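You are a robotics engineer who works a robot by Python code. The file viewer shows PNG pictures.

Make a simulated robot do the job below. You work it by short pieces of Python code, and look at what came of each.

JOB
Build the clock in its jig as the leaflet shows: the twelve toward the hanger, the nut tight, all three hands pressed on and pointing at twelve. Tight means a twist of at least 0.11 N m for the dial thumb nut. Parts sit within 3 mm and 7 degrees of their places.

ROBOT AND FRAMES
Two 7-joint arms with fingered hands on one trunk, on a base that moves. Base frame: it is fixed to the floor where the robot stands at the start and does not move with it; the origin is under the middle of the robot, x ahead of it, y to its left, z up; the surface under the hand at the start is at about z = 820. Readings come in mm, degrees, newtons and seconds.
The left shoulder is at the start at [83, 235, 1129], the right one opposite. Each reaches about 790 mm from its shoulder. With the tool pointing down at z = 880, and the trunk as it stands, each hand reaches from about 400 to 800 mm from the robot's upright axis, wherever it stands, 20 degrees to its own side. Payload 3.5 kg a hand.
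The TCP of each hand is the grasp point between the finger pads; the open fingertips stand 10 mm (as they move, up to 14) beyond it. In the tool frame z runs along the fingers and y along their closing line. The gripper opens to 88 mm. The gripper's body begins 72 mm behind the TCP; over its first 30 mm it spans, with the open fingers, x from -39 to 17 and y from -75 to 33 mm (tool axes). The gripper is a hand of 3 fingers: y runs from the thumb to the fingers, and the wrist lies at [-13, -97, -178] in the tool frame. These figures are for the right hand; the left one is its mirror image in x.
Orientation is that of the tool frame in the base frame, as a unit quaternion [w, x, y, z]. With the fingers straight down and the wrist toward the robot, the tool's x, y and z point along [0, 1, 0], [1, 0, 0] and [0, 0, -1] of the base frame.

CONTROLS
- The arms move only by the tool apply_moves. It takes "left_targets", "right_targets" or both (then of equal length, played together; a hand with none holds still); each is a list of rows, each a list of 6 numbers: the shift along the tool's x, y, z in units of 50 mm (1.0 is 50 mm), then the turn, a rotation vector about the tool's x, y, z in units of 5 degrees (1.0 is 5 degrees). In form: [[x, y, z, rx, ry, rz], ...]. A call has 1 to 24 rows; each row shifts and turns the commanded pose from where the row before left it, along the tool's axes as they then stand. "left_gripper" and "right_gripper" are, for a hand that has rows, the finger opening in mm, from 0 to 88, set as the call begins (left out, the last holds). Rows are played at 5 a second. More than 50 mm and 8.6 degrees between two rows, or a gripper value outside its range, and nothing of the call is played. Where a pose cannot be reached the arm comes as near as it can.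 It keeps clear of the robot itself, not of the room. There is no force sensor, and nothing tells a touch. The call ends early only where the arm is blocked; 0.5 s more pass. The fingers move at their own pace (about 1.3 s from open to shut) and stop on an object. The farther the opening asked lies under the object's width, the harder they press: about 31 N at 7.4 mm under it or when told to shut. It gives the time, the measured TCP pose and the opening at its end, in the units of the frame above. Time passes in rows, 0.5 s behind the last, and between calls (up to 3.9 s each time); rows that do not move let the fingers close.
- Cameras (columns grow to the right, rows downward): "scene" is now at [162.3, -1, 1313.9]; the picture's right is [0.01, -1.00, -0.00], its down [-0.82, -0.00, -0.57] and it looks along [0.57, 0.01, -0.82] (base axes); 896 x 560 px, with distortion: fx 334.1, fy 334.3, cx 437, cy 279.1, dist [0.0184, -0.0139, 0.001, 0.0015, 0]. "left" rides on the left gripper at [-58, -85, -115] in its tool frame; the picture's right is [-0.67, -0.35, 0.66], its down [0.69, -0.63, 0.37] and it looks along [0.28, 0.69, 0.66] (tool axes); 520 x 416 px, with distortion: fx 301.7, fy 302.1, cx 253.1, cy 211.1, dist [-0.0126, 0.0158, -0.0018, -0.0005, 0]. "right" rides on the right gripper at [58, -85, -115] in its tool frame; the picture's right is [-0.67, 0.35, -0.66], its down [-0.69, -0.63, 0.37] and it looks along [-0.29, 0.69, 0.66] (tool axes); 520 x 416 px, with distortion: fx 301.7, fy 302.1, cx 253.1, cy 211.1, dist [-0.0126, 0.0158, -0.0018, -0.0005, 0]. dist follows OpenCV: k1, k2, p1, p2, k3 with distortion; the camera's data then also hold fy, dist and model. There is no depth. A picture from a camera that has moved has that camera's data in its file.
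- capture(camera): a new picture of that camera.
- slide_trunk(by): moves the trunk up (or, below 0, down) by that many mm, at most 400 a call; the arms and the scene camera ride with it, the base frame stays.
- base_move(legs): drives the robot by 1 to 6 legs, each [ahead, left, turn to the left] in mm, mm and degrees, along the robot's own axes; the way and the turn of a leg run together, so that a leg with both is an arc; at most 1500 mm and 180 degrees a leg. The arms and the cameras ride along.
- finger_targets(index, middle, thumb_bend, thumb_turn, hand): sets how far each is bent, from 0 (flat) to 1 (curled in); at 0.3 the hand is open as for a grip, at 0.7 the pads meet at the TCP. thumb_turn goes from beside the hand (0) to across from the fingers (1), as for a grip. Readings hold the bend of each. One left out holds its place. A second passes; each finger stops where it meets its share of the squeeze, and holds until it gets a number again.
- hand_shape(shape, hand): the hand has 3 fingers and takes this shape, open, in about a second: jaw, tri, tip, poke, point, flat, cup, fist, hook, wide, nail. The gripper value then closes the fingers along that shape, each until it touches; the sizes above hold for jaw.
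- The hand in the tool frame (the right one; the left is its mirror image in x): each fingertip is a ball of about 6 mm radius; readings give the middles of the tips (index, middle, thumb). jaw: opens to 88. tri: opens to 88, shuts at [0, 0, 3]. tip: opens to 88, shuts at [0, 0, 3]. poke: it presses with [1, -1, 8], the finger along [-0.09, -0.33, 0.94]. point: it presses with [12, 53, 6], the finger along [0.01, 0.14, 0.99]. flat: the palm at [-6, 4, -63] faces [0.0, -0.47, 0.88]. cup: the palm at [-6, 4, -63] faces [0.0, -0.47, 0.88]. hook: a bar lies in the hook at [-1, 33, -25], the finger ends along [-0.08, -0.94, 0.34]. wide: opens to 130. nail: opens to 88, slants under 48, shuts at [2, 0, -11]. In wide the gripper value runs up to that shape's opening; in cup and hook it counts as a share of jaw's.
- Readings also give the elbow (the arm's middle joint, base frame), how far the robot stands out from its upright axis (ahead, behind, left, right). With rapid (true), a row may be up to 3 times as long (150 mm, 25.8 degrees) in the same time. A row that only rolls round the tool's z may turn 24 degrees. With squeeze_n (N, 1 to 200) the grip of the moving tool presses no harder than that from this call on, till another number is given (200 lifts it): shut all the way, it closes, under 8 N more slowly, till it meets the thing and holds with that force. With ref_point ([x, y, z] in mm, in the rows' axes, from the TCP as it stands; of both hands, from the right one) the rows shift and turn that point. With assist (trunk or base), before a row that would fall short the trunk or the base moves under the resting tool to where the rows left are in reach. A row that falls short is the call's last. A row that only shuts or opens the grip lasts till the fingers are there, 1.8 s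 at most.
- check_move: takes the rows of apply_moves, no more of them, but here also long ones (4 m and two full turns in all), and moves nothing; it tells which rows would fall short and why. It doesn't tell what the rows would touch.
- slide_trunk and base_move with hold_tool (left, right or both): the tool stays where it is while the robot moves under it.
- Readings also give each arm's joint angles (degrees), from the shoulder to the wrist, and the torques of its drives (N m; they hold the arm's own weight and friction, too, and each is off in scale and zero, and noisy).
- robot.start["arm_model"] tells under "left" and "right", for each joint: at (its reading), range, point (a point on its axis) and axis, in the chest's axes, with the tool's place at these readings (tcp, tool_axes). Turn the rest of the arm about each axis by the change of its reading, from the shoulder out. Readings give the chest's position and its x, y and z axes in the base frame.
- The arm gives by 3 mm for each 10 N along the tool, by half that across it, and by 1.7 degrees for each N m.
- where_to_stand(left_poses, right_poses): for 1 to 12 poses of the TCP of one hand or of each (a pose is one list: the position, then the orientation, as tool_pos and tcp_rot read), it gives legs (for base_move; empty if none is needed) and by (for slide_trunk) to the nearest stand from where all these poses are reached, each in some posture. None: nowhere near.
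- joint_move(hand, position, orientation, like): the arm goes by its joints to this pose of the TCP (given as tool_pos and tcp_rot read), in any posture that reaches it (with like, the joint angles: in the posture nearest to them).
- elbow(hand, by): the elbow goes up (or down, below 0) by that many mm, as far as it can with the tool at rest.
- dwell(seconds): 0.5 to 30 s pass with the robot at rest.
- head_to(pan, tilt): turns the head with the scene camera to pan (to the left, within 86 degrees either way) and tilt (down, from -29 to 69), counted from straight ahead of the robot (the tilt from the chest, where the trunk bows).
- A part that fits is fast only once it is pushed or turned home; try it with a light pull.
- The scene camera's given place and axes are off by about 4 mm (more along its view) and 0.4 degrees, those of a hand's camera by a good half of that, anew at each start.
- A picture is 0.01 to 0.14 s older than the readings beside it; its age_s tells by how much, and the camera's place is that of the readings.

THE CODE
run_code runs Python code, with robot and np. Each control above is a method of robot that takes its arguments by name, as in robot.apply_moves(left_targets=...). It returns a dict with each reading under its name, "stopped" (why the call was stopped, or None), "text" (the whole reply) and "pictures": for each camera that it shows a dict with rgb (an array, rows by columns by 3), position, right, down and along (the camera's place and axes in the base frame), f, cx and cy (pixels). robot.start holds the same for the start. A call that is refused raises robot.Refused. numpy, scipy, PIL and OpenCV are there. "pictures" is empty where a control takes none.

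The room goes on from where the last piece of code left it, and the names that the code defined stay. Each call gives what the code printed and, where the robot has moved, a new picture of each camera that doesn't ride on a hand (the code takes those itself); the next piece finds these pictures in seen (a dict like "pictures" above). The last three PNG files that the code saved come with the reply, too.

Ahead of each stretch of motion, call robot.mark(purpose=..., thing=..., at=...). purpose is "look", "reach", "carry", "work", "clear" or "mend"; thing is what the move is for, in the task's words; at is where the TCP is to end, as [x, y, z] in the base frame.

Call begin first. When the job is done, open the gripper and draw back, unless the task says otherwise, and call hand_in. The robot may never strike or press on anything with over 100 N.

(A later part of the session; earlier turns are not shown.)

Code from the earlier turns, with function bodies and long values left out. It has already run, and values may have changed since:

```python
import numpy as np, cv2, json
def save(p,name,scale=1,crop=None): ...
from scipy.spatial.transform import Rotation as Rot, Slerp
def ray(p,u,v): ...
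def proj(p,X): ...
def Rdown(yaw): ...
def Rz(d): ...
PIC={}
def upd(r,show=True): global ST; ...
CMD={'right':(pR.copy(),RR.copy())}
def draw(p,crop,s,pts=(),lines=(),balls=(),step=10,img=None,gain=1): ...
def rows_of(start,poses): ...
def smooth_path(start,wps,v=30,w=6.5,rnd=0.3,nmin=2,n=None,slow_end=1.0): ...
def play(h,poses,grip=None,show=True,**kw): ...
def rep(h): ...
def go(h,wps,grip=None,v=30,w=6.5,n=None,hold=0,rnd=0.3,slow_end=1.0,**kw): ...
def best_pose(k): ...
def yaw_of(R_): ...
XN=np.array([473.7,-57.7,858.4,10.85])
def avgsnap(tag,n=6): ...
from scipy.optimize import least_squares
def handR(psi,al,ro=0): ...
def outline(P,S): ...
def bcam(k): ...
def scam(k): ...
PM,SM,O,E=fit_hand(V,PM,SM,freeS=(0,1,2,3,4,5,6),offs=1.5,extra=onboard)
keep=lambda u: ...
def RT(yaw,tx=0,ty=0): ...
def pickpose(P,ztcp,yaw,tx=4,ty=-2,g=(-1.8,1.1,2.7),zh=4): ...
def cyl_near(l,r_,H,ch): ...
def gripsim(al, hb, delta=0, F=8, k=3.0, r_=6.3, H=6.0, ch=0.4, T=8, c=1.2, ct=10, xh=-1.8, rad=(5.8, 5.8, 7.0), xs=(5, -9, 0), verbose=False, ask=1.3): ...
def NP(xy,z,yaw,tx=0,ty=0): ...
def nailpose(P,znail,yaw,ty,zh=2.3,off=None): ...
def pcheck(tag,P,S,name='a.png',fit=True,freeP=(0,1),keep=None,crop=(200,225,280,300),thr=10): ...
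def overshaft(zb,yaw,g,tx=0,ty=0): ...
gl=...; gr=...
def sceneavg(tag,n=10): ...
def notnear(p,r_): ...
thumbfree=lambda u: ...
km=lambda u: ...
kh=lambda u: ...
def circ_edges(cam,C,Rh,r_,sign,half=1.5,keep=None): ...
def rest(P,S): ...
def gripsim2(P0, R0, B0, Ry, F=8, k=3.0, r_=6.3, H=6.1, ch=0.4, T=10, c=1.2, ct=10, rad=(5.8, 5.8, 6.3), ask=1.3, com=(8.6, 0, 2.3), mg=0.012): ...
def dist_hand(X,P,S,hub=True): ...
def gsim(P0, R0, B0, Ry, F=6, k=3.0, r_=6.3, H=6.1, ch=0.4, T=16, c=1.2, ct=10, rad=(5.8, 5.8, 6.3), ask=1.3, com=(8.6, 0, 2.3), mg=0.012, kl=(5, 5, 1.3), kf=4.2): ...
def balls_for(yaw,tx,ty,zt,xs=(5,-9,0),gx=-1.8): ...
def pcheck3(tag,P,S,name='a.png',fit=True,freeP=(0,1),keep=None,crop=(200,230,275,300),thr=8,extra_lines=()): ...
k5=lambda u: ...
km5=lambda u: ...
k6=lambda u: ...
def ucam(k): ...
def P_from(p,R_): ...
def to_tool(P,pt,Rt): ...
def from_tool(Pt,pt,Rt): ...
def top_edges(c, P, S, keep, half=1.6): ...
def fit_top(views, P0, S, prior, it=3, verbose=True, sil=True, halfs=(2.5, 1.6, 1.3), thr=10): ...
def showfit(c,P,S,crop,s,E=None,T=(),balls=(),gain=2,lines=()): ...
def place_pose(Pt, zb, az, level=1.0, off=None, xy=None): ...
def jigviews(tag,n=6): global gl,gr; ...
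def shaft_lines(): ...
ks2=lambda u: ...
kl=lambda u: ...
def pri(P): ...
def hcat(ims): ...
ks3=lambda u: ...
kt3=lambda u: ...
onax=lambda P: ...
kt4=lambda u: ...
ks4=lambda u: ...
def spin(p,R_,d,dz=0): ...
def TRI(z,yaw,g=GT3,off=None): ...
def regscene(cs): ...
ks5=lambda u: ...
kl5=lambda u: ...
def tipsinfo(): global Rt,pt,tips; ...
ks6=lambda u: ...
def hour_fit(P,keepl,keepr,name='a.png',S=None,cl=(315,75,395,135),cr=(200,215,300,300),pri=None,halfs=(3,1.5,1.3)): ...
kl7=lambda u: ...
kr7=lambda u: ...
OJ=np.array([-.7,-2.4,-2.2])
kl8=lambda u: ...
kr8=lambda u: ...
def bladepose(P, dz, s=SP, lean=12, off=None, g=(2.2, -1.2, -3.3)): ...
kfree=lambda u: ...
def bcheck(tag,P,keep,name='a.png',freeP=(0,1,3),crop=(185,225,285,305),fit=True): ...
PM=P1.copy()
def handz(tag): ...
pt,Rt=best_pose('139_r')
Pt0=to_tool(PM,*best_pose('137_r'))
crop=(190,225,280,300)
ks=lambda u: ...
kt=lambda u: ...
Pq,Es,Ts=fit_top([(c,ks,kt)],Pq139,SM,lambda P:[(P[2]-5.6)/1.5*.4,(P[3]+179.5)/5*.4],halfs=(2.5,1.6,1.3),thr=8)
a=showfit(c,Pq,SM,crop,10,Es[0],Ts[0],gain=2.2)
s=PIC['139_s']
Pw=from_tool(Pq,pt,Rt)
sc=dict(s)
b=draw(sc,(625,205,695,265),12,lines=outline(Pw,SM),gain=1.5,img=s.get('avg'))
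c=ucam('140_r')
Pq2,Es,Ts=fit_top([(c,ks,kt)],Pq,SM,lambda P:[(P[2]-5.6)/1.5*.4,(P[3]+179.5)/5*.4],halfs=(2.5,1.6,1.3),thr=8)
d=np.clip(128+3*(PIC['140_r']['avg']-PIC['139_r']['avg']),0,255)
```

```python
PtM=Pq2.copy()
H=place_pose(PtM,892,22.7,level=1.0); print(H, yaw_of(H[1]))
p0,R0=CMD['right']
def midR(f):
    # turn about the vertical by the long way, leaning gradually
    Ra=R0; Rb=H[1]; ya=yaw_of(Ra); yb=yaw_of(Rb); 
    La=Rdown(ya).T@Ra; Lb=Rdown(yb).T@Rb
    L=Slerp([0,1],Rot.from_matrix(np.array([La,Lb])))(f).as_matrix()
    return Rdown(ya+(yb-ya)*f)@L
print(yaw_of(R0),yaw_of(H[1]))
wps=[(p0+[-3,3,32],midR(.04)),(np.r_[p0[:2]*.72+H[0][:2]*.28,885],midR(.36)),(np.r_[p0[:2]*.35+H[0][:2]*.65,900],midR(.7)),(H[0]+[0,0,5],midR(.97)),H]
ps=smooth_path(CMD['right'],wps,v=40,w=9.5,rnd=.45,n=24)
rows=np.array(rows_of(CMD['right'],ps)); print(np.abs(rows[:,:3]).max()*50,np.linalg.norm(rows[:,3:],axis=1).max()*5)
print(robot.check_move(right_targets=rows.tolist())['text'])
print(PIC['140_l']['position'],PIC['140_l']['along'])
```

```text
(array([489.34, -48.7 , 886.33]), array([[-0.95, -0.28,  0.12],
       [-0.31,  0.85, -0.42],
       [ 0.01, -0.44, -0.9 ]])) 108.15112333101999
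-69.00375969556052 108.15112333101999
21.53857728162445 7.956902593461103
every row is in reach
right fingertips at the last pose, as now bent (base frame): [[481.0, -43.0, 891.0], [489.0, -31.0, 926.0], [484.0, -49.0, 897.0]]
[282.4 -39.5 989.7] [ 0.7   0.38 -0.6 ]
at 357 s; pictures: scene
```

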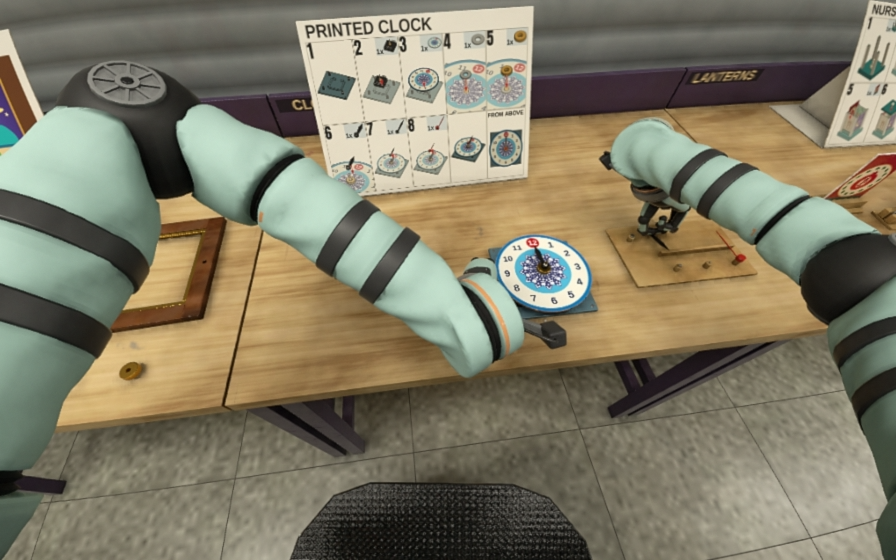

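```python
FS=[(np.array([4,y,z]),r) for y,z,r in((4,-10.7,7.5),(14,-10,7.5),(24,-10,8),(34,-11,8),(44,-12,9),(-4,-12.7,7.5),(-14,-12,8),(-26,-13,9))]
def clear(ps,off=OJ):
    out=[]
    for p,R_ in ps:
        d=[]
        for q,r in FS:
            X=p+off+R_@q; z=np.clip(X[2],848,878.2); d.append(np.linalg.norm(X-np.r_[XN[:2],z])-r-2)
        Pw=from_tool(PtM,p+off,R_); Lm=np.vstack(outline(Pw,SM))
        out.append((min(d),min((p+off+R_@q)[2]-r for q,r in FS),Lm[:,2].min()))
    return np.round(out,1)
print(clear(ps).T)
L=place_pose(PtM,868,22.7)
print(robot.check_move(right_targets=rows_of(CMD['right'],ps[1::2]+[L]))['text']); print(clear([L]))
```

```text
[[202.  195.4 185.9 177.  168.7 161.1 154.  147.5 140.9 132.4 124.2 116.4 109.  101.3  90.7  78.3  63.8  49.   35.6  24.7  17.7  15.5  12.9  11.5]
 [843.4 865.3 867.4 869.  870.7 872.4 874.2 876.2 878.  878.9 879.8 880.8 881.9 883.  884.2 885.6 884.5 882.  879.6 877.2 874.9 872.8 868.6 866.5]
 [842.3 865.  867.9 870.8 873.8 876.8 879.9 883.  885.9 888.2 890.4 892.8 895.1 897.6 900.  902.5 902.6 901.4 900.2 899.2 898.1 897.1 893.8 892. ]]
every row is in reach
right fingertips at the last pose, as now bent (base frame): [[481.0, -43.0, 867.0], [489.0, -31.0, 902.0], [484.0, -50.0, 873.0]]
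[[  3.4 842.5 868. ]]
at 357 s; pictures: scene
```

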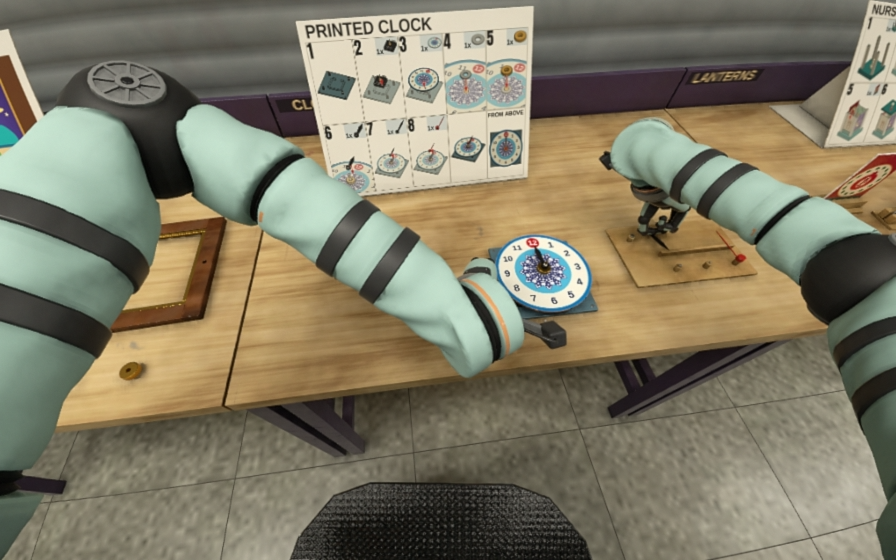

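```python
H=place_pose(PtM,889,22.7,level=1.0)
wps=[(p0+[-3,3,30],midR(.05)),(np.r_[p0[:2]*.72+H[0][:2]*.28,882],midR(.36)),(np.r_[p0[:2]*.35+H[0][:2]*.65,898],midR(.7)),(H[0]+[0,0,5],midR(.97)),H]
ps=smooth_path(CMD['right'],wps,v=20,w=9.5,rnd=.45,n=28)
print(clear(ps).T[0].min())
rows=np.array(rows_of(CMD['right'],ps)); print(np.linalg.norm(rows[:,:3],axis=1).max()*50,np.linalg.norm(rows[:,3:],axis=1).max()*5)
ps=smooth_path(CMD['right'],wps,v=22,w=9.5,rnd=.45,n=24)
rows=np.array(rows_of(CMD['right'],ps)); print(np.linalg.norm(rows[:,:3],axis=1).max()*50,np.linalg.norm(rows[:,3:],axis=1).max()*5)
robot.mark(purpose='carry',thing='minute hand',at=[float(x) for x in H[0].round()])
play('right',ps,rapid=bool(np.linalg.norm(rows[:,3:],axis=1).max()*5>8.5))
jigviews('141')
save(hcat([cv2.resize(gl['avg'],None,fx=1.7,fy=1.7,interpolation=cv2.INTER_CUBIC),cv2.resize(gr['avg'],None,fx=1.7,fy=1.7,interpolation=cv2.INTER_CUBIC)]),'a.png',1)
```

```text
9.6
13.684662105612405 6.933562249162492
17.63164640609606 8.12124325230021
t 362.6 right tcp [487.6 -49.3 880.6] err [-1.74 -0.6  -2.73] rot err [-0.02  0.18 -0.16] w 0.0 
   tips [[2.8, 3.0, -11.3], [-7.1, -1.9, -48.7], [1.9, -4.6, -12.0]] bend [0.76, 1.0, 0.54, 1.0] 
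   q [68.9, 46.0, -47.4, 90.7, 117.6, -114.1, -1.9] tq [13.68, 5.73, 5.55, 1.81, 0.08, 0.19, 0.06] elbow [363.4, -303.1, 1042.4]
dial L [472.25 -55.37 848.26  -0.06  -0.06  22.65] R [473.1  -56.43 848.42   0.09   0.06  23.02] off [-1.67 -1.47 -3.3 ]
at 363 s; pictures: scene, a.png
```

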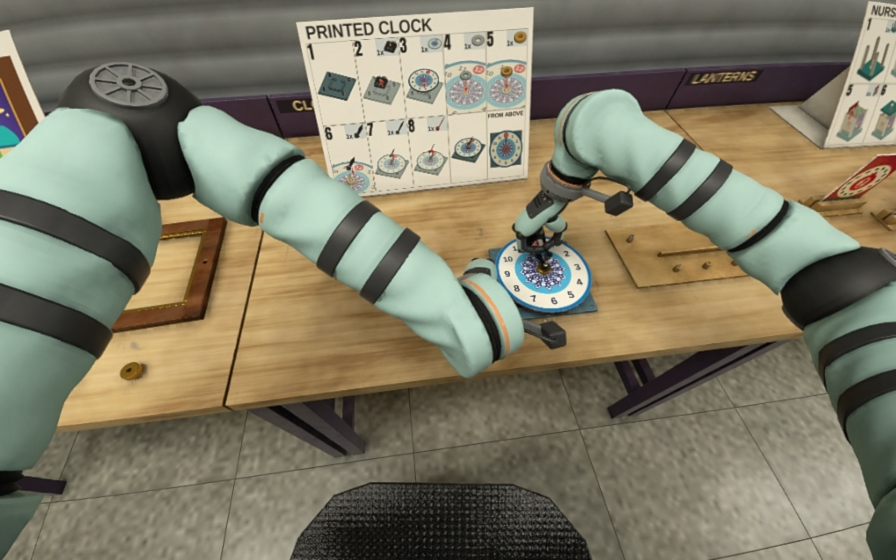

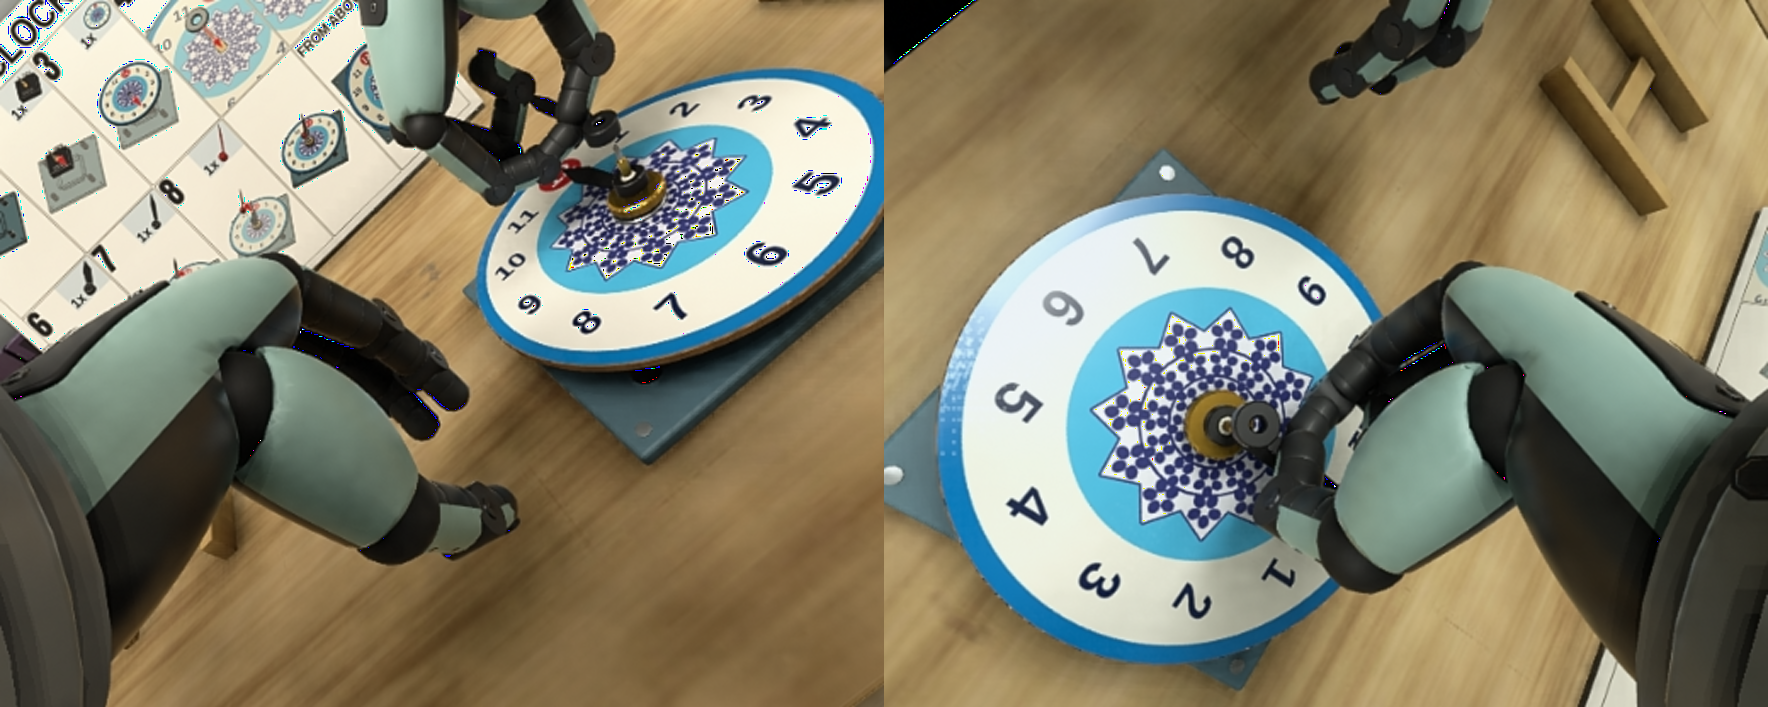

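```python
pt,Rt=gr['tool']; Pw=from_tool(PtM,pt,Rt); print(Pw)
cl=(270,35,390,135); cr=(180,220,270,300)
save(hcat([showfit(gl,Pw,SM,cl,8,None,gain=2,lines=shaft_lines()),showfit(gr,Pw,SM,cr,10,None,gain=2,lines=shaft_lines())]),'a.png',1)
save(hcat([draw(gl,cl,8,gain=2.2,img=gl['avg']),draw(gr,cr,10,gain=2.2,img=gr['avg'])]),'b.png',1)
```

```text
[472.7  -56.54 887.93  22.66  -0.13  -0.01]
at 363 s; pictures: a.png, b.png
```

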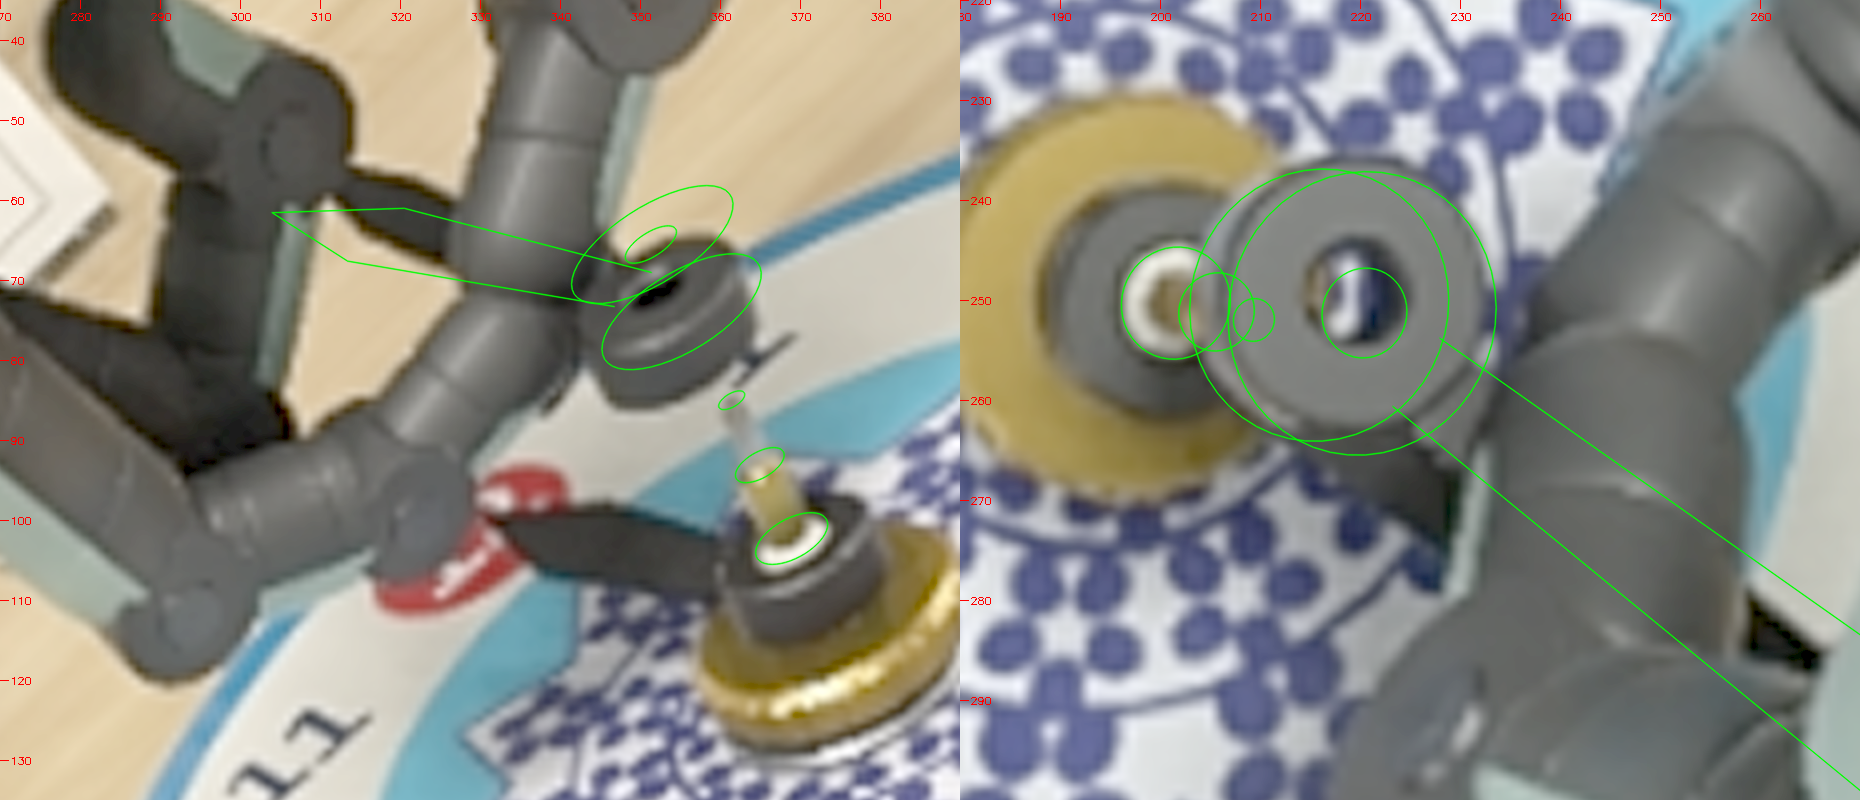

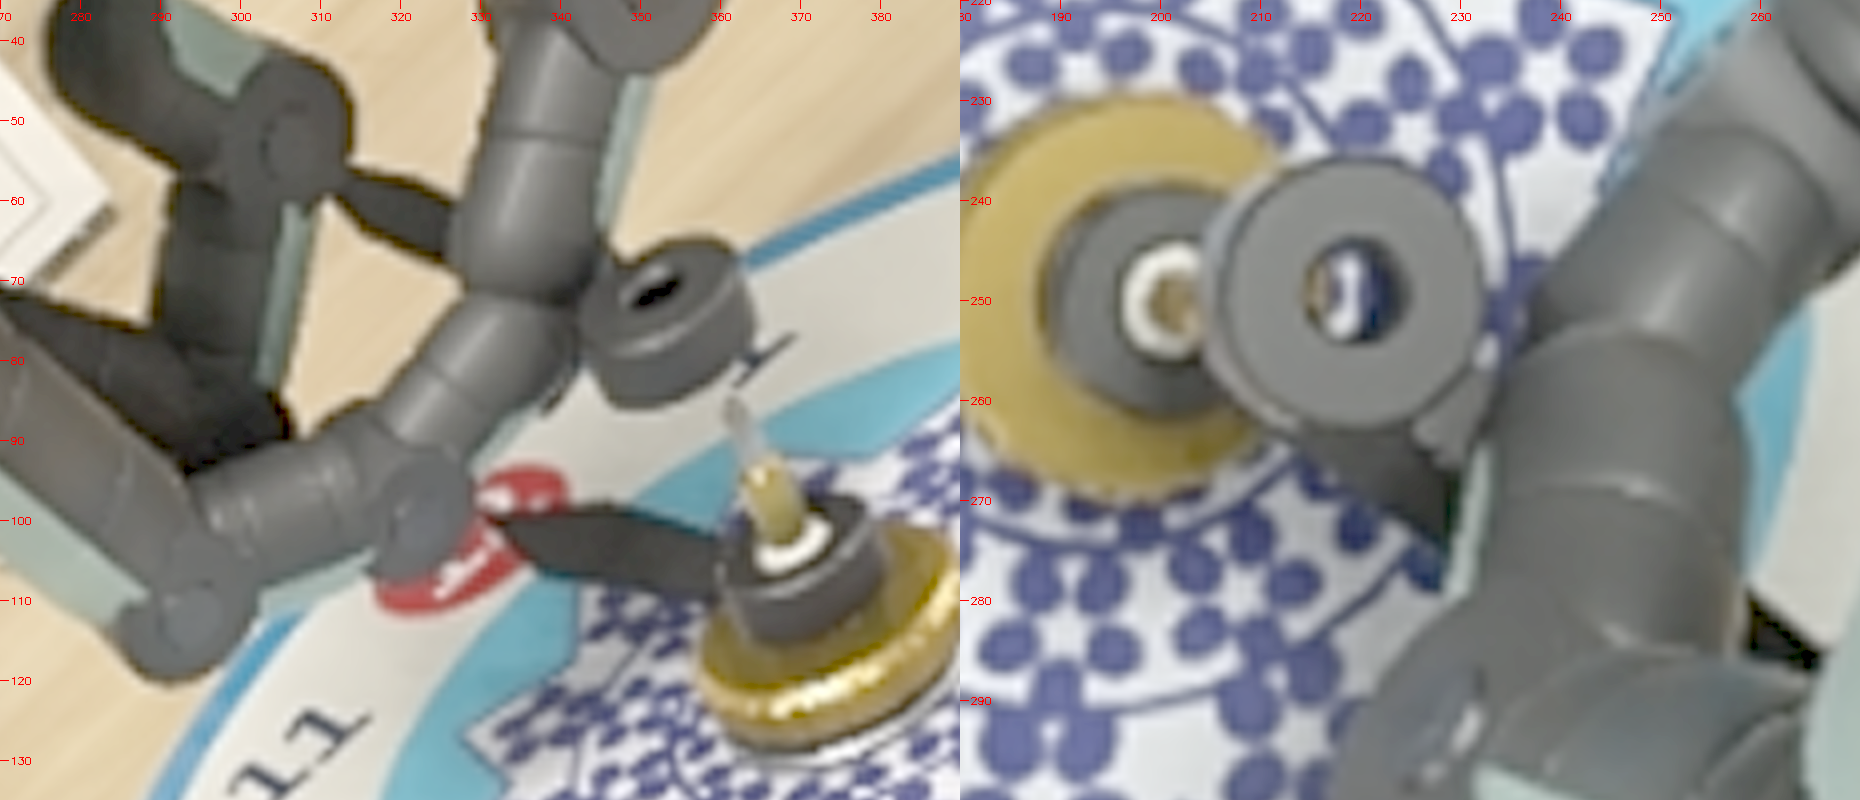

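```python
def init2(ul,ur,ult,P):
    def res(x):
        Rh=handR(x[3],x[4],P[5]); top=x[:3]+Rh[:,2]*SM[1]
        return np.r_[proj(gl,top)-ul,proj(gr,top)-ur,proj(gl,x[:3]+Rh@[SM[5],0,1])-ult,(x[3]-P[3])*.1]
    s=least_squares(res,P[:5]); print(s.fun); return np.r_[s.x,P[5]]
P1=init2((351.3,70.7),(219.3,249),(308,57),Pw); print(P1)
kl=lambda u:((u[:,0]>346)&(u[:,1]<90))|((u[:,0]>313)&(u[:,0]<325))
kr=lambda u:((u[:,0]<231)&(u[:,1]<260)&(u[:,0]>212))|((u[:,0]>259)&(u[:,0]<265)&(u[:,1]<283)&(u[:,1]>274))
ktl=lambda u:u[:,0]>0
P2,Es,Ts=fit_top([(gl,kl,None),(gr,kr,lambda u:u[:,0]>0)],P1,SM,lambda P:[P[5]/6*.4],halfs=(2,1.5,1.3),thr=10)
cl=(300,45,390,125); cr=(190,225,270,295)
save(hcat([showfit(gl,P2,SM,cl,10,Es[0],Ts[0],gain=2.2,lines=shaft_lines()),showfit(gr,P2,SM,cr,11,Es[1],Ts[1],gain=2,lines=shaft_lines())]),'a.png',1)
print(to_tool(P2,pt,Rt))
```

```text
[ 0.45 -0.04  0.32 -0.09 -0.03  0.02 -0.49]
[472.58 -55.49 885.06  17.78   3.08  -0.01]
P [473.02 -55.17 884.6   17.77   5.77   1.64] dr [-0.47  0.87] sd [0.06 0.09 0.08 0.2  0.25 0.96] n 165 mad 0.1
[ 15.54   2.18   3.77 177.08   5.96  28.04]
at 363 s; pictures: a.png
```

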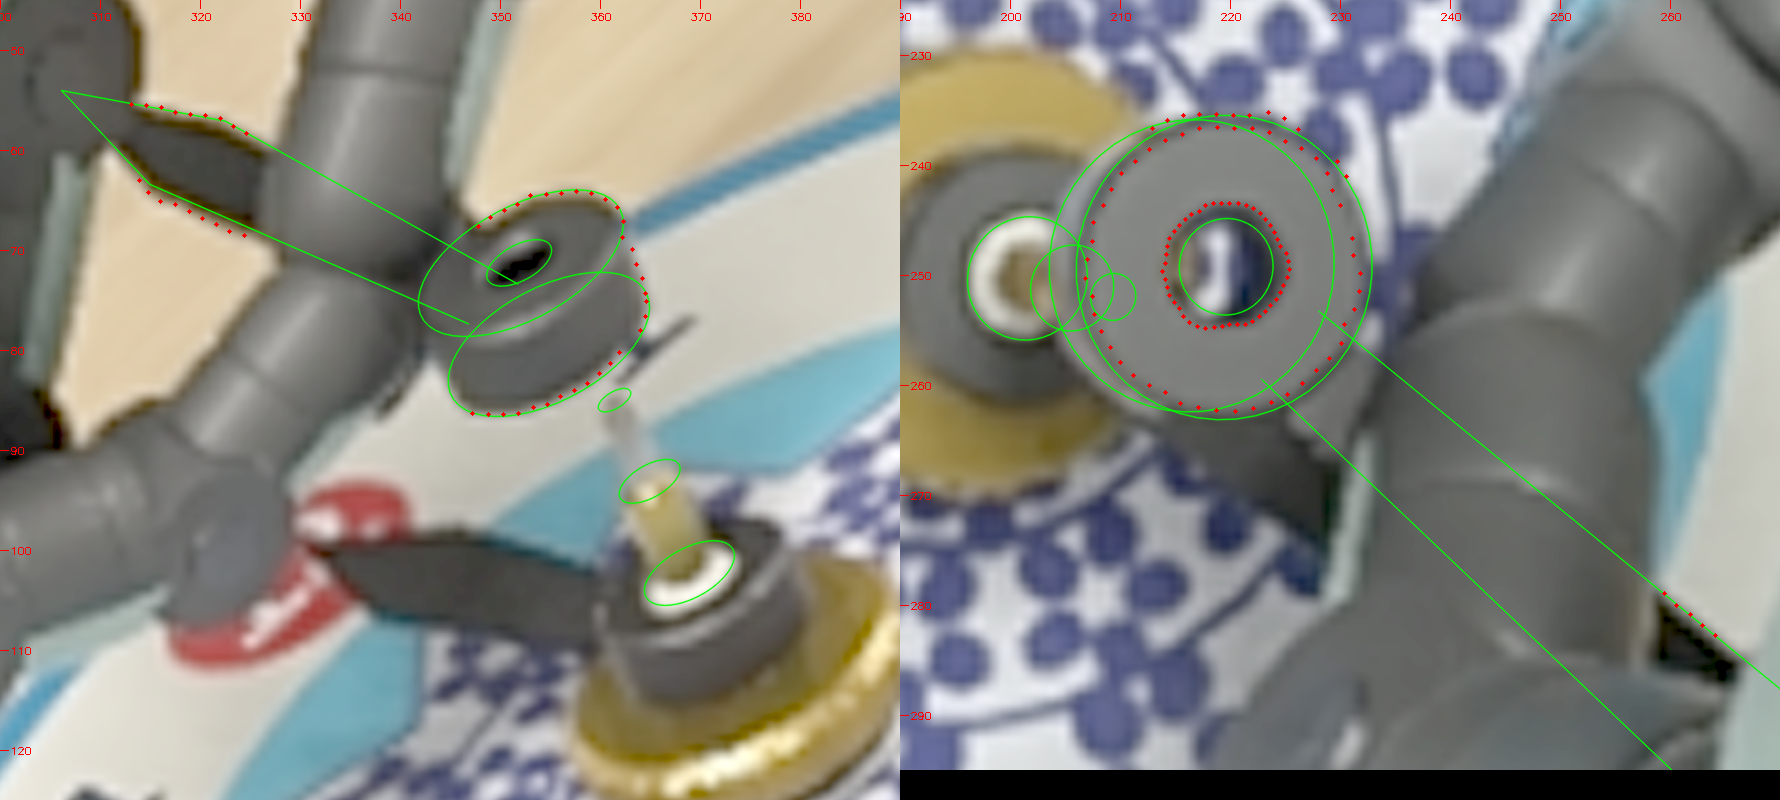

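```python
PtM=to_tool(P2,pt,Rt); OJ2=gr['tool'][0]-CMD['right'][0]
for nm,(u,v) in dict(knuckle=(294,111),kn_low=(291,120.3),kn_low2=(297,118.8),joint=(322,98),j_low=(322,107.3),j_low2=(328,103.5),tip=(335,80)).items():
    o,d=ray(gl,u,v); ot=Rt.T@(o-pt); dt=Rt.T@d
    for x in (4,9):
        t=(x-ot[0])/dt[0]; Xt=ot+t*dt; print(nm,x,Xt.round(1),(pt+Rt@Xt).round(1))
for lv in (1,):
    L=place_pose(PtM,869.5,22.7,level=lv,off=OJ2); print(L[0],yaw_of(L[1]))
```

```text
knuckle 4 [  4.   31.8 -25.8] [471.8 -13.3 889.2]
knuckle 9 [  9.   31.4 -28.5] [466.8 -14.  891.9]
kn_low 4 [  4.   38.1 -24.6] [470.2  -8.5 885.3]
kn_low 9 [  9.   37.5 -27.3] [465.3  -9.3 888. ]
kn_low2 4 [  4.   35.5 -20.9] [471.4 -12.2 883.2]
kn_low2 9 [  9.   35.  -23.8] [466.4 -13.  886. ]
joint 4 [  4.   16.4 -11.3] [477.9 -32.6 883. ]
joint 9 [  9.   16.4 -14.4] [472.8 -32.8 885.8]
j_low 4 [ 4.  21.6 -7.7] [476.9 -29.7 877.4]
j_low 9 [  9.   21.5 -10.9] [471.8 -30.  880.4]
j_low2 4 [ 4.  17.7 -4.9] [478.3 -34.3 876.7]
j_low2 9 [ 9.  17.6 -8.2] [473.2 -34.4 879.7]
tip 4 [ 4.   3.  -9.2] [481.9 -44.9 887. ]
tip 9 [  9.    3.4 -12.3] [476.7 -44.8 889.7]
[489.07 -50.16 866.69] 115.98202473225699
at 363 s; pictures: none, as the robot has not moved
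```

```python
AZ=22.8
L=place_pose(PtM,880.8,AZ,off=OJ2)
robot.mark(purpose='carry',thing='minute hand',at=[float(x) for x in L[0].round()])
go('right',[L],v=4,w=3,n=5,hold=1)
def mfit(tag,Pt,name='a.png',pri=None,S=SM):
    global pt,Rt
    jigviews(tag); pt,Rt=gr['tool']; P=from_tool(Pt,pt,Rt); print('pred',P)
    cL=proj(gl,P[:3]+[0,0,3]); cR=proj(gr,P[:3]+[0,0,3]); tL=proj(gl,P[:3]+handR(*P[3:6])@[45,0,1])
    ax=np.array([proj(gl,np.r_[XN[:2],z]) for z in np.arange(860,min(879,P[2]+1),.5)])
    offsh=lambda u:np.linalg.norm(u[:,None]-ax[None],axis=2).min(1)>4.5
    kl=lambda u:(((u[:,0]>cL[0]-7)&(np.linalg.norm(u-cL,axis=1)<16)&offsh(u))|(np.linalg.norm(u-tL,axis=1)<8))
    kr=lambda u:((u[:,0]<cR[0]+13)&(u[:,1]<cR[1]+10)&(u[:,0]>cR[0]-5))|((u[:,0]>259)&(u[:,0]<265)&(u[:,1]<285)&(u[:,1]>272))
    P,Es,Ts=fit_top([(gl,kl,None),(gr,kr,lambda u:u[:,0]>0)],P,S,pri or (lambda P:[P[5]/6*.4]),halfs=(2.5,1.5,1.3),thr=10)
    cl=(int(cL[0])-55,int(cL[1])-30,int(cL[0])+35,int(cL[1])+45); cr=(190,225,270,295)
    save(hcat([showfit(gl,P,S,cl,10,Es[0],Ts[0],gain=2.2,lines=shaft_lines()),showfit(gr,P,S,cr,11,Es[1],Ts[1],gain=2,lines=shaft_lines())]),name,1)
    save(hcat([draw(gl,cl,10,gain=2.2,img=gl['avg']),draw(gr,cr,11,gain=2,img=gr['avg'])]),'b.png',1)
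    print('off axis',P[:2]-XN[:2],'in tool',to_tool(P,pt,Rt)); return P
P3=mfit('142',PtM)
```

```text
t 364.1 right tcp [486.3 -51.1 876.4] err [-2.76 -0.97 -1.59] rot err [-0.12 -0.05 -0.14] w 0.0 
   tips [[2.8, 3.0, -11.3], [-7.1, -1.9, -48.7], [1.9, -4.6, -12.0]] bend [0.76, 1.0, 0.54, 1.0] 
   q [72.1, 43.6, -50.9, 84.0, 124.4, -119.6, -5.2] tq [14.3, 5.53, 5.57, 1.4, 0.11, 0.11, 0.04] elbow [371.3, -283.9, 1045.3]
dial L [472.28 -55.46 848.09  -0.06  -0.04  24.21] R [472.38 -56.56 847.98   0.06   0.14  23.47] off [-1.17 -1.57 -2.44]
pred [474.14 -57.56 881.66  22.74  -0.01  -0.23]
P [474.1  -57.43 881.7   22.32   0.23  -0.1 ] dr [-0.53  0.78] sd [0.06 0.09 0.09 0.2  0.23 0.98] n 159 mad 0.12
off axis [0.44 0.06] in tool [ 15.54   2.08   3.86 176.59   5.96  28.23]
at 364 s; pictures: scene, a.png, b.png
```

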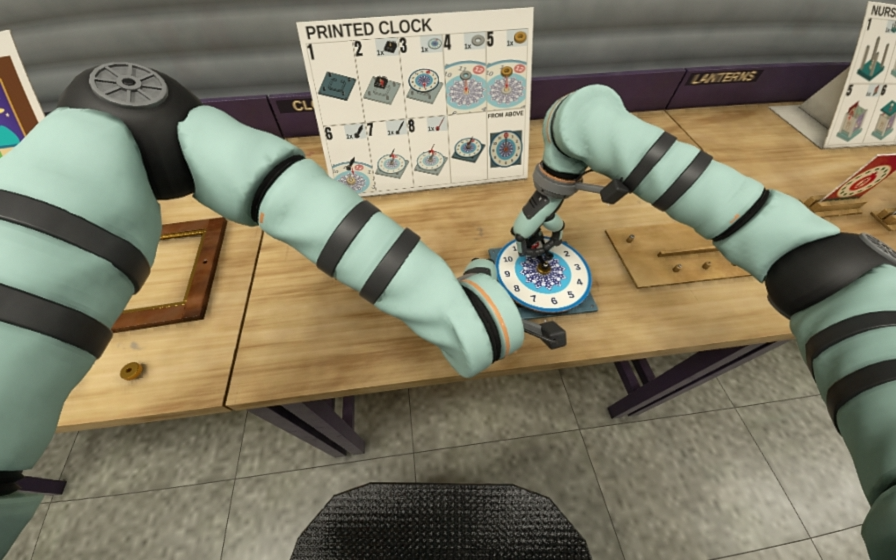

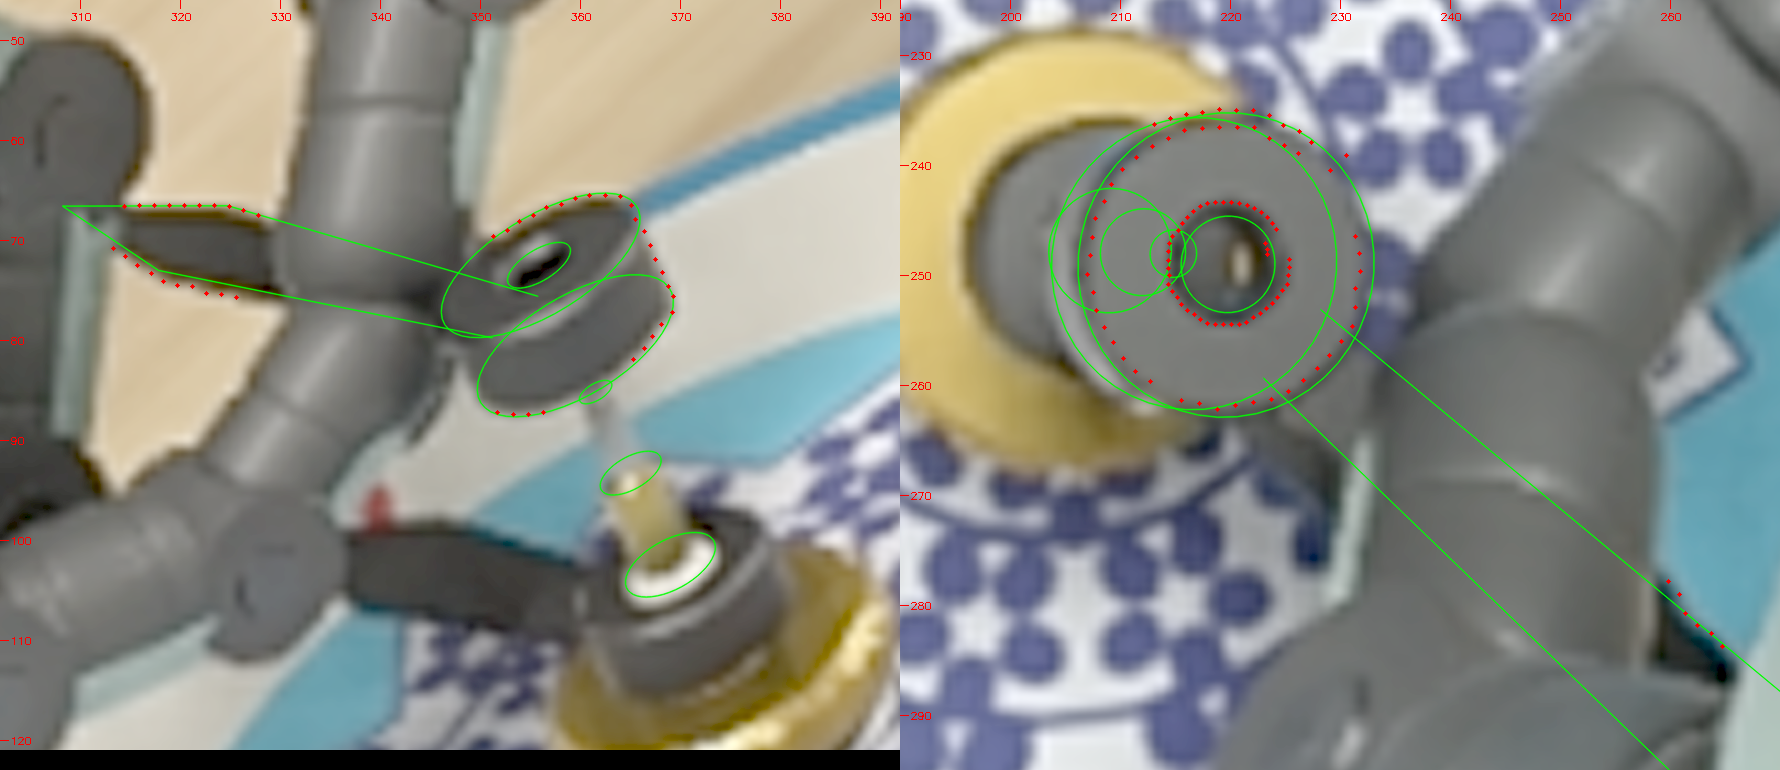

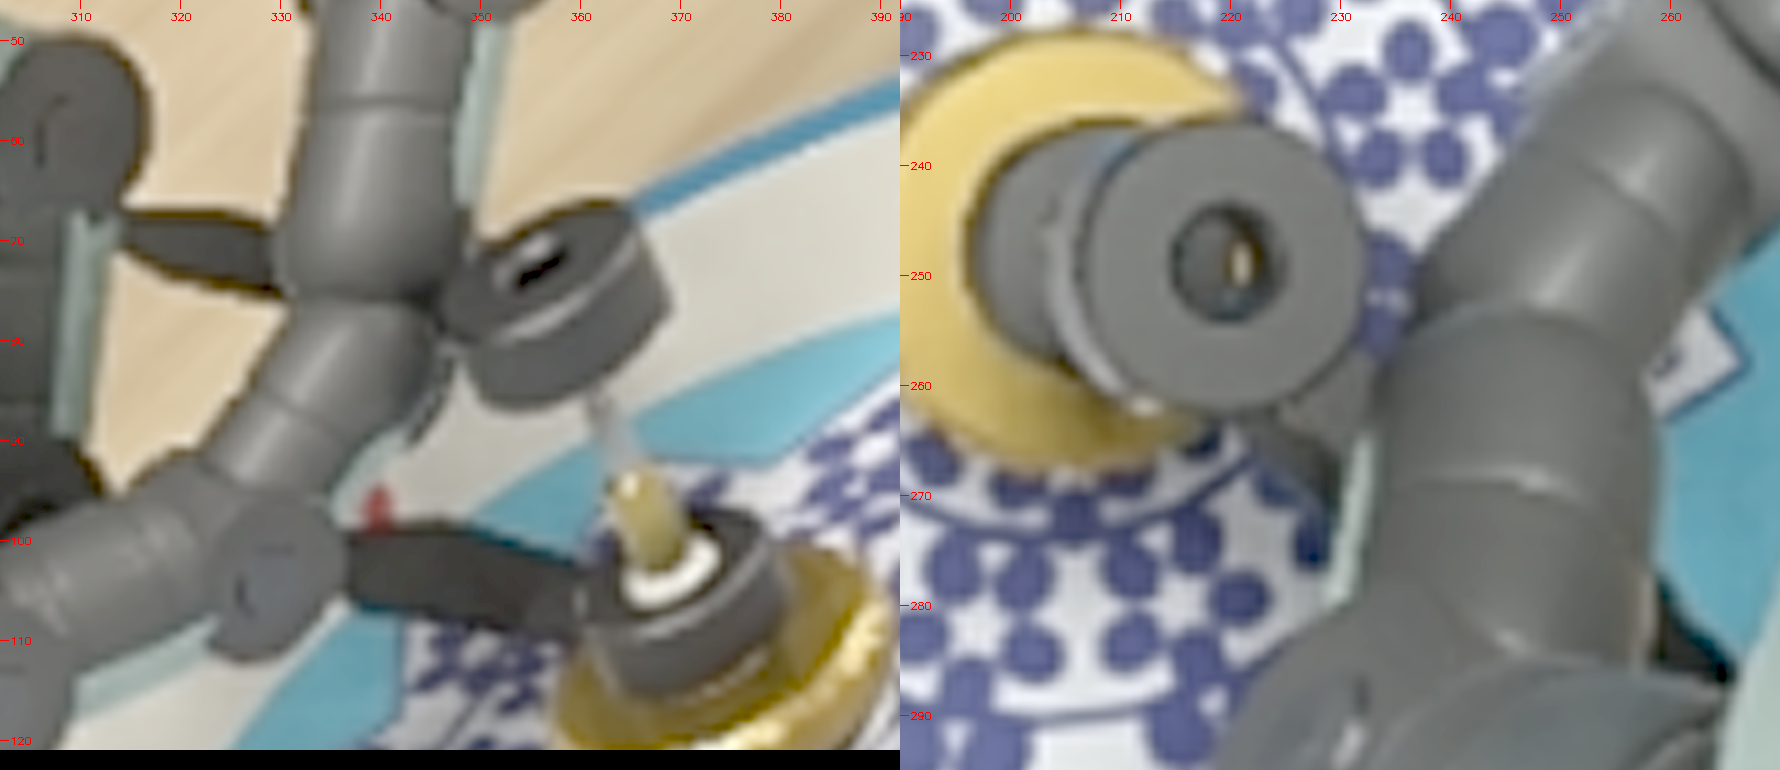

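```python
PtM=to_tool(P3,pt,Rt)
def corr(P,z,az=None,k=1.0,lev=0):
    # shift (and turn about the hub) the commanded pose so the hub comes on the axis at height z
    p,R_=CMD['right']; off=pt-p; Q=Rz(0 if az is None else az-P[3])
    if lev: Q=Q@handR(P[3],P[4]*(1-lev),P[5]*(1-lev))@handR(*P[3:6]).T
    tgt=np.r_[P[:2]+k*(XN[:2]-P[:2]),z]
    return (tgt+Q@(pt-P[:3])-off,Q@R_)
L=corr(P3,873.3,23.2); p0,R0=CMD['right']
ps=[(np.r_[L[0][:2],p0[2]+(L[0][2]-p0[2])*f],L[1]) for f in (.1,.3,.55,.8,1,1)]
play('right',ps)
P4=mfit('143',PtM)
```

```text
t 365.4 right tcp [487.3 -49.9 867.6] err [-1.23  0.09 -1.99] rot err [-0.17  0.2  -0.  ] w 0.0 
   tips [[2.8, 3.0, -11.3], [-7.1, -1.9, -48.7], [1.9, -4.6, -12.0]] bend [0.76, 1.0, 0.54, 1.0] 
   q [71.2, 43.1, -50.8, 83.7, 123.4, -119.2, -6.6] tq [14.73, 4.9, 5.36, 1.37, 0.09, 0.1, 0.04] elbow [369.2, -282.3, 1042.7]
dial L [472.19 -55.38 848.17  -0.07  -0.04  24.36] R [473.28 -55.01 847.75   0.     0.22  24.27] off [-1.38 -1.85 -2.45]
pred [473.46 -57.76 873.32  23.1    0.13   0.03]
P [473.32 -57.76 873.48  22.41  -0.56   0.51] dr [-0.49  0.73] sd [0.06 0.1  0.1  0.25 0.31 1.07] n 150 mad 0.13
off axis [-0.34 -0.26] in tool [ 15.68   2.1    4.02 176.31   5.03  28.74]
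at 365 s; pictures: scene, a.png, b.png
```

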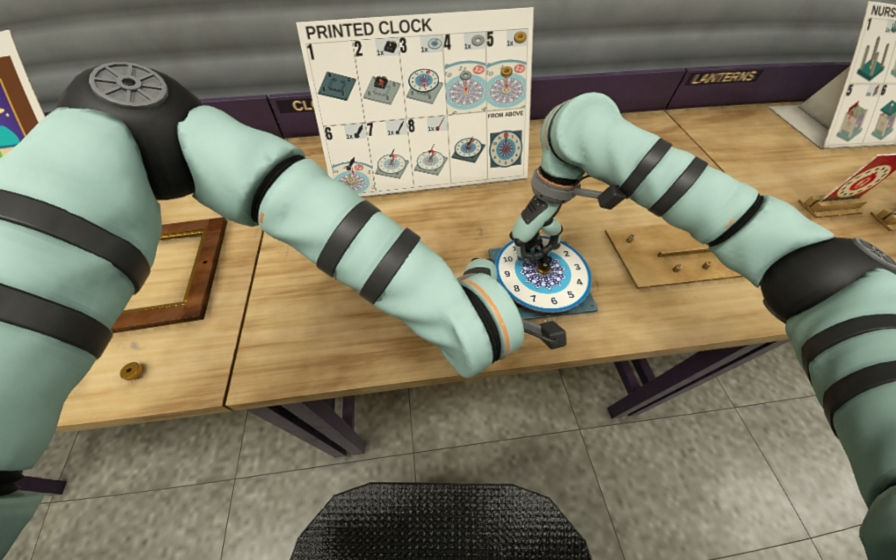

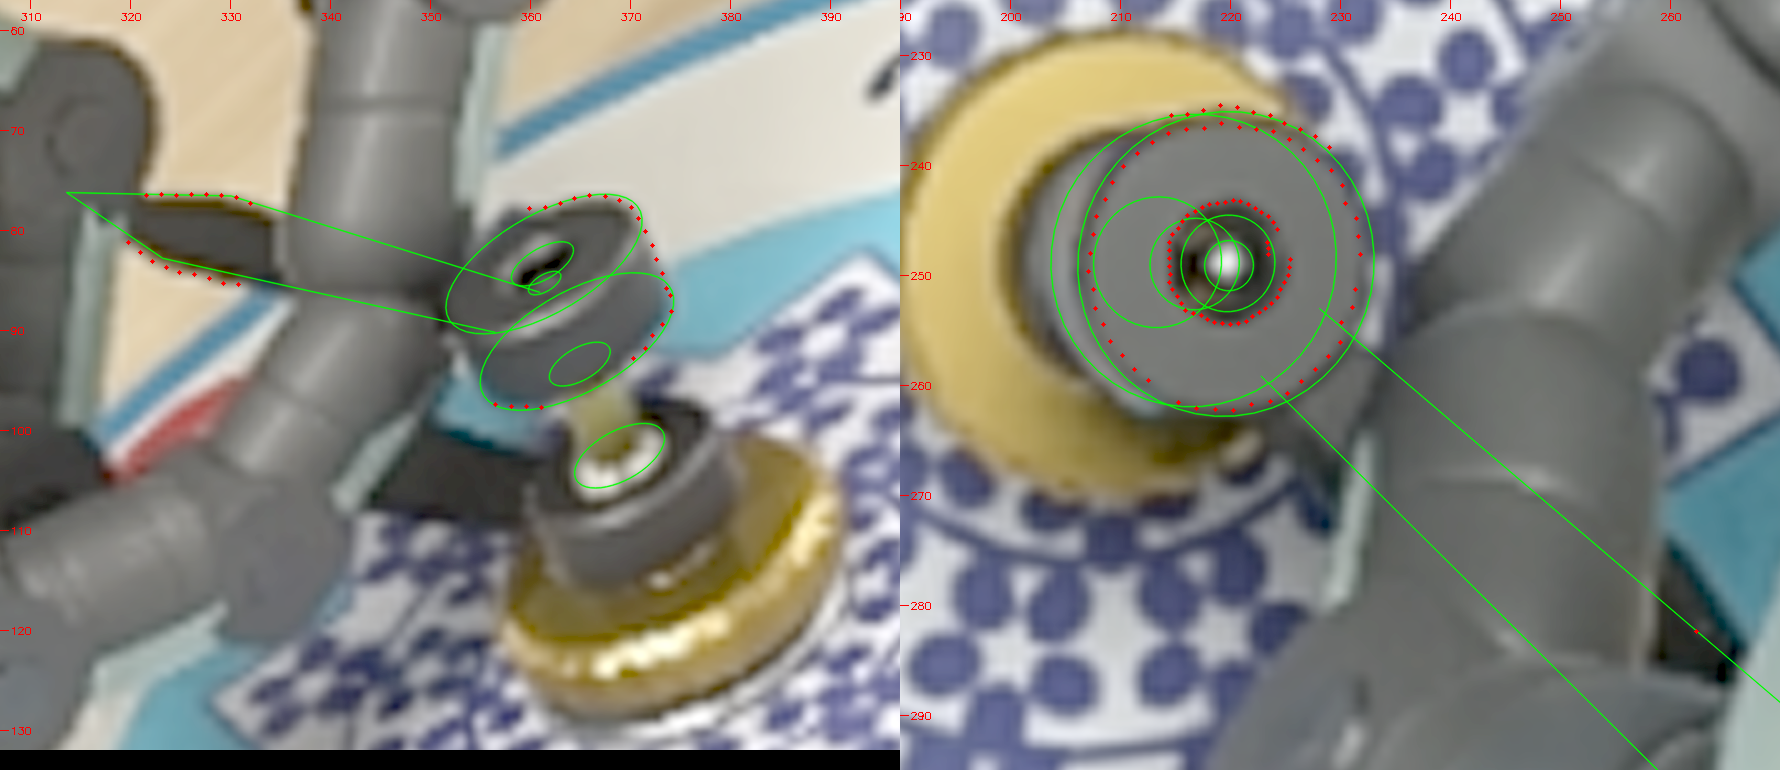

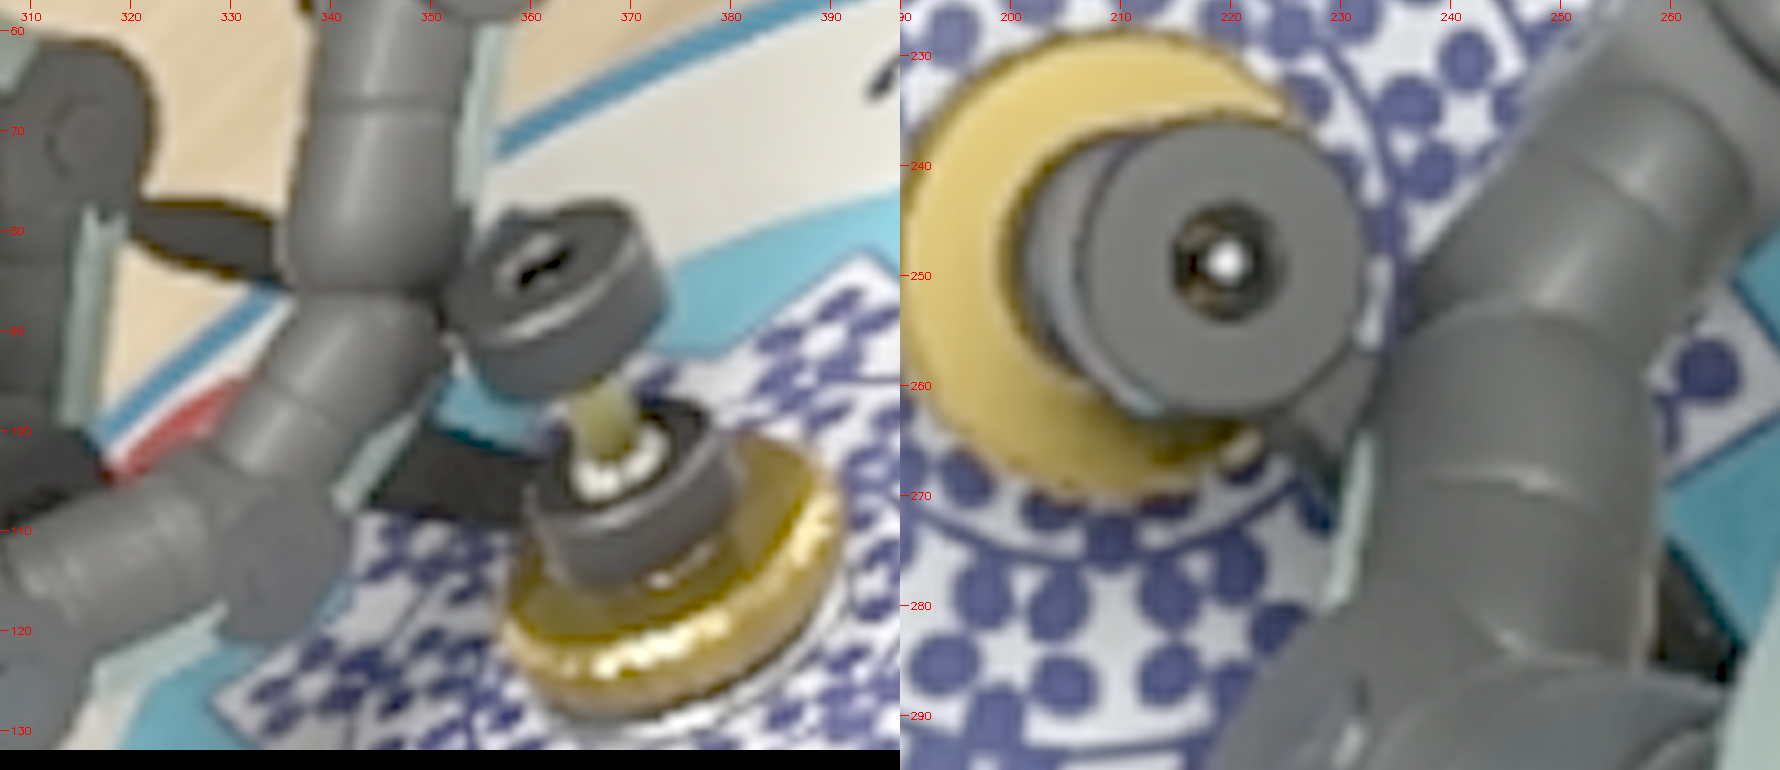

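```python
PtM=to_tool(P4,pt,Rt)
L=corr(P4,867.3,23.3,k=.8); p0,R0=CMD['right']
ps=[(np.r_[L[0][:2],p0[2]+(L[0][2]-p0[2])*f],L[1]) for f in (.1,.28,.46,.64,.82,1,1)]
play('right',ps)
P5=mfit('144',PtM)
```

```text
t 367.2 right tcp [486.5 -51.  860.1] err [-2.21 -1.44 -3.31] rot err [-0.04  0.21 -0.05] w 0.0 
   tips [[2.8, 3.0, -11.3], [-7.1, -1.9, -48.7], [1.0, -5.6, -12.0]] bend [0.76, 1.0, 0.55, 1.0] 
   q [70.6, 42.5, -50.8, 83.2, 122.6, -118.9, -7.9] tq [14.7, 5.16, 5.4, 1.5, 0.14, 0.06, 0.03] elbow [369.5, -282.7, 1037.7]
dial L [472.   -55.34 848.12  -0.07  -0.04  22.64] R [471.73 -56.08 847.17   0.12   0.12  25.25] off [-1.29 -1.73 -2.67]
pred [473.69 -57.41 867.1   23.26  -0.62   0.58]
P [473.58 -57.06 866.72  22.05  -0.61   4.32] dr [-0.46  0.81] sd [0.07 0.11 0.15 0.33 0.46 1.2 ] n 141 mad 0.11
off axis [-0.08  0.44] in tool [ 15.59   1.6    3.86 175.23   4.46  32.59]
at 367 s; pictures: scene, a.png, b.png
```

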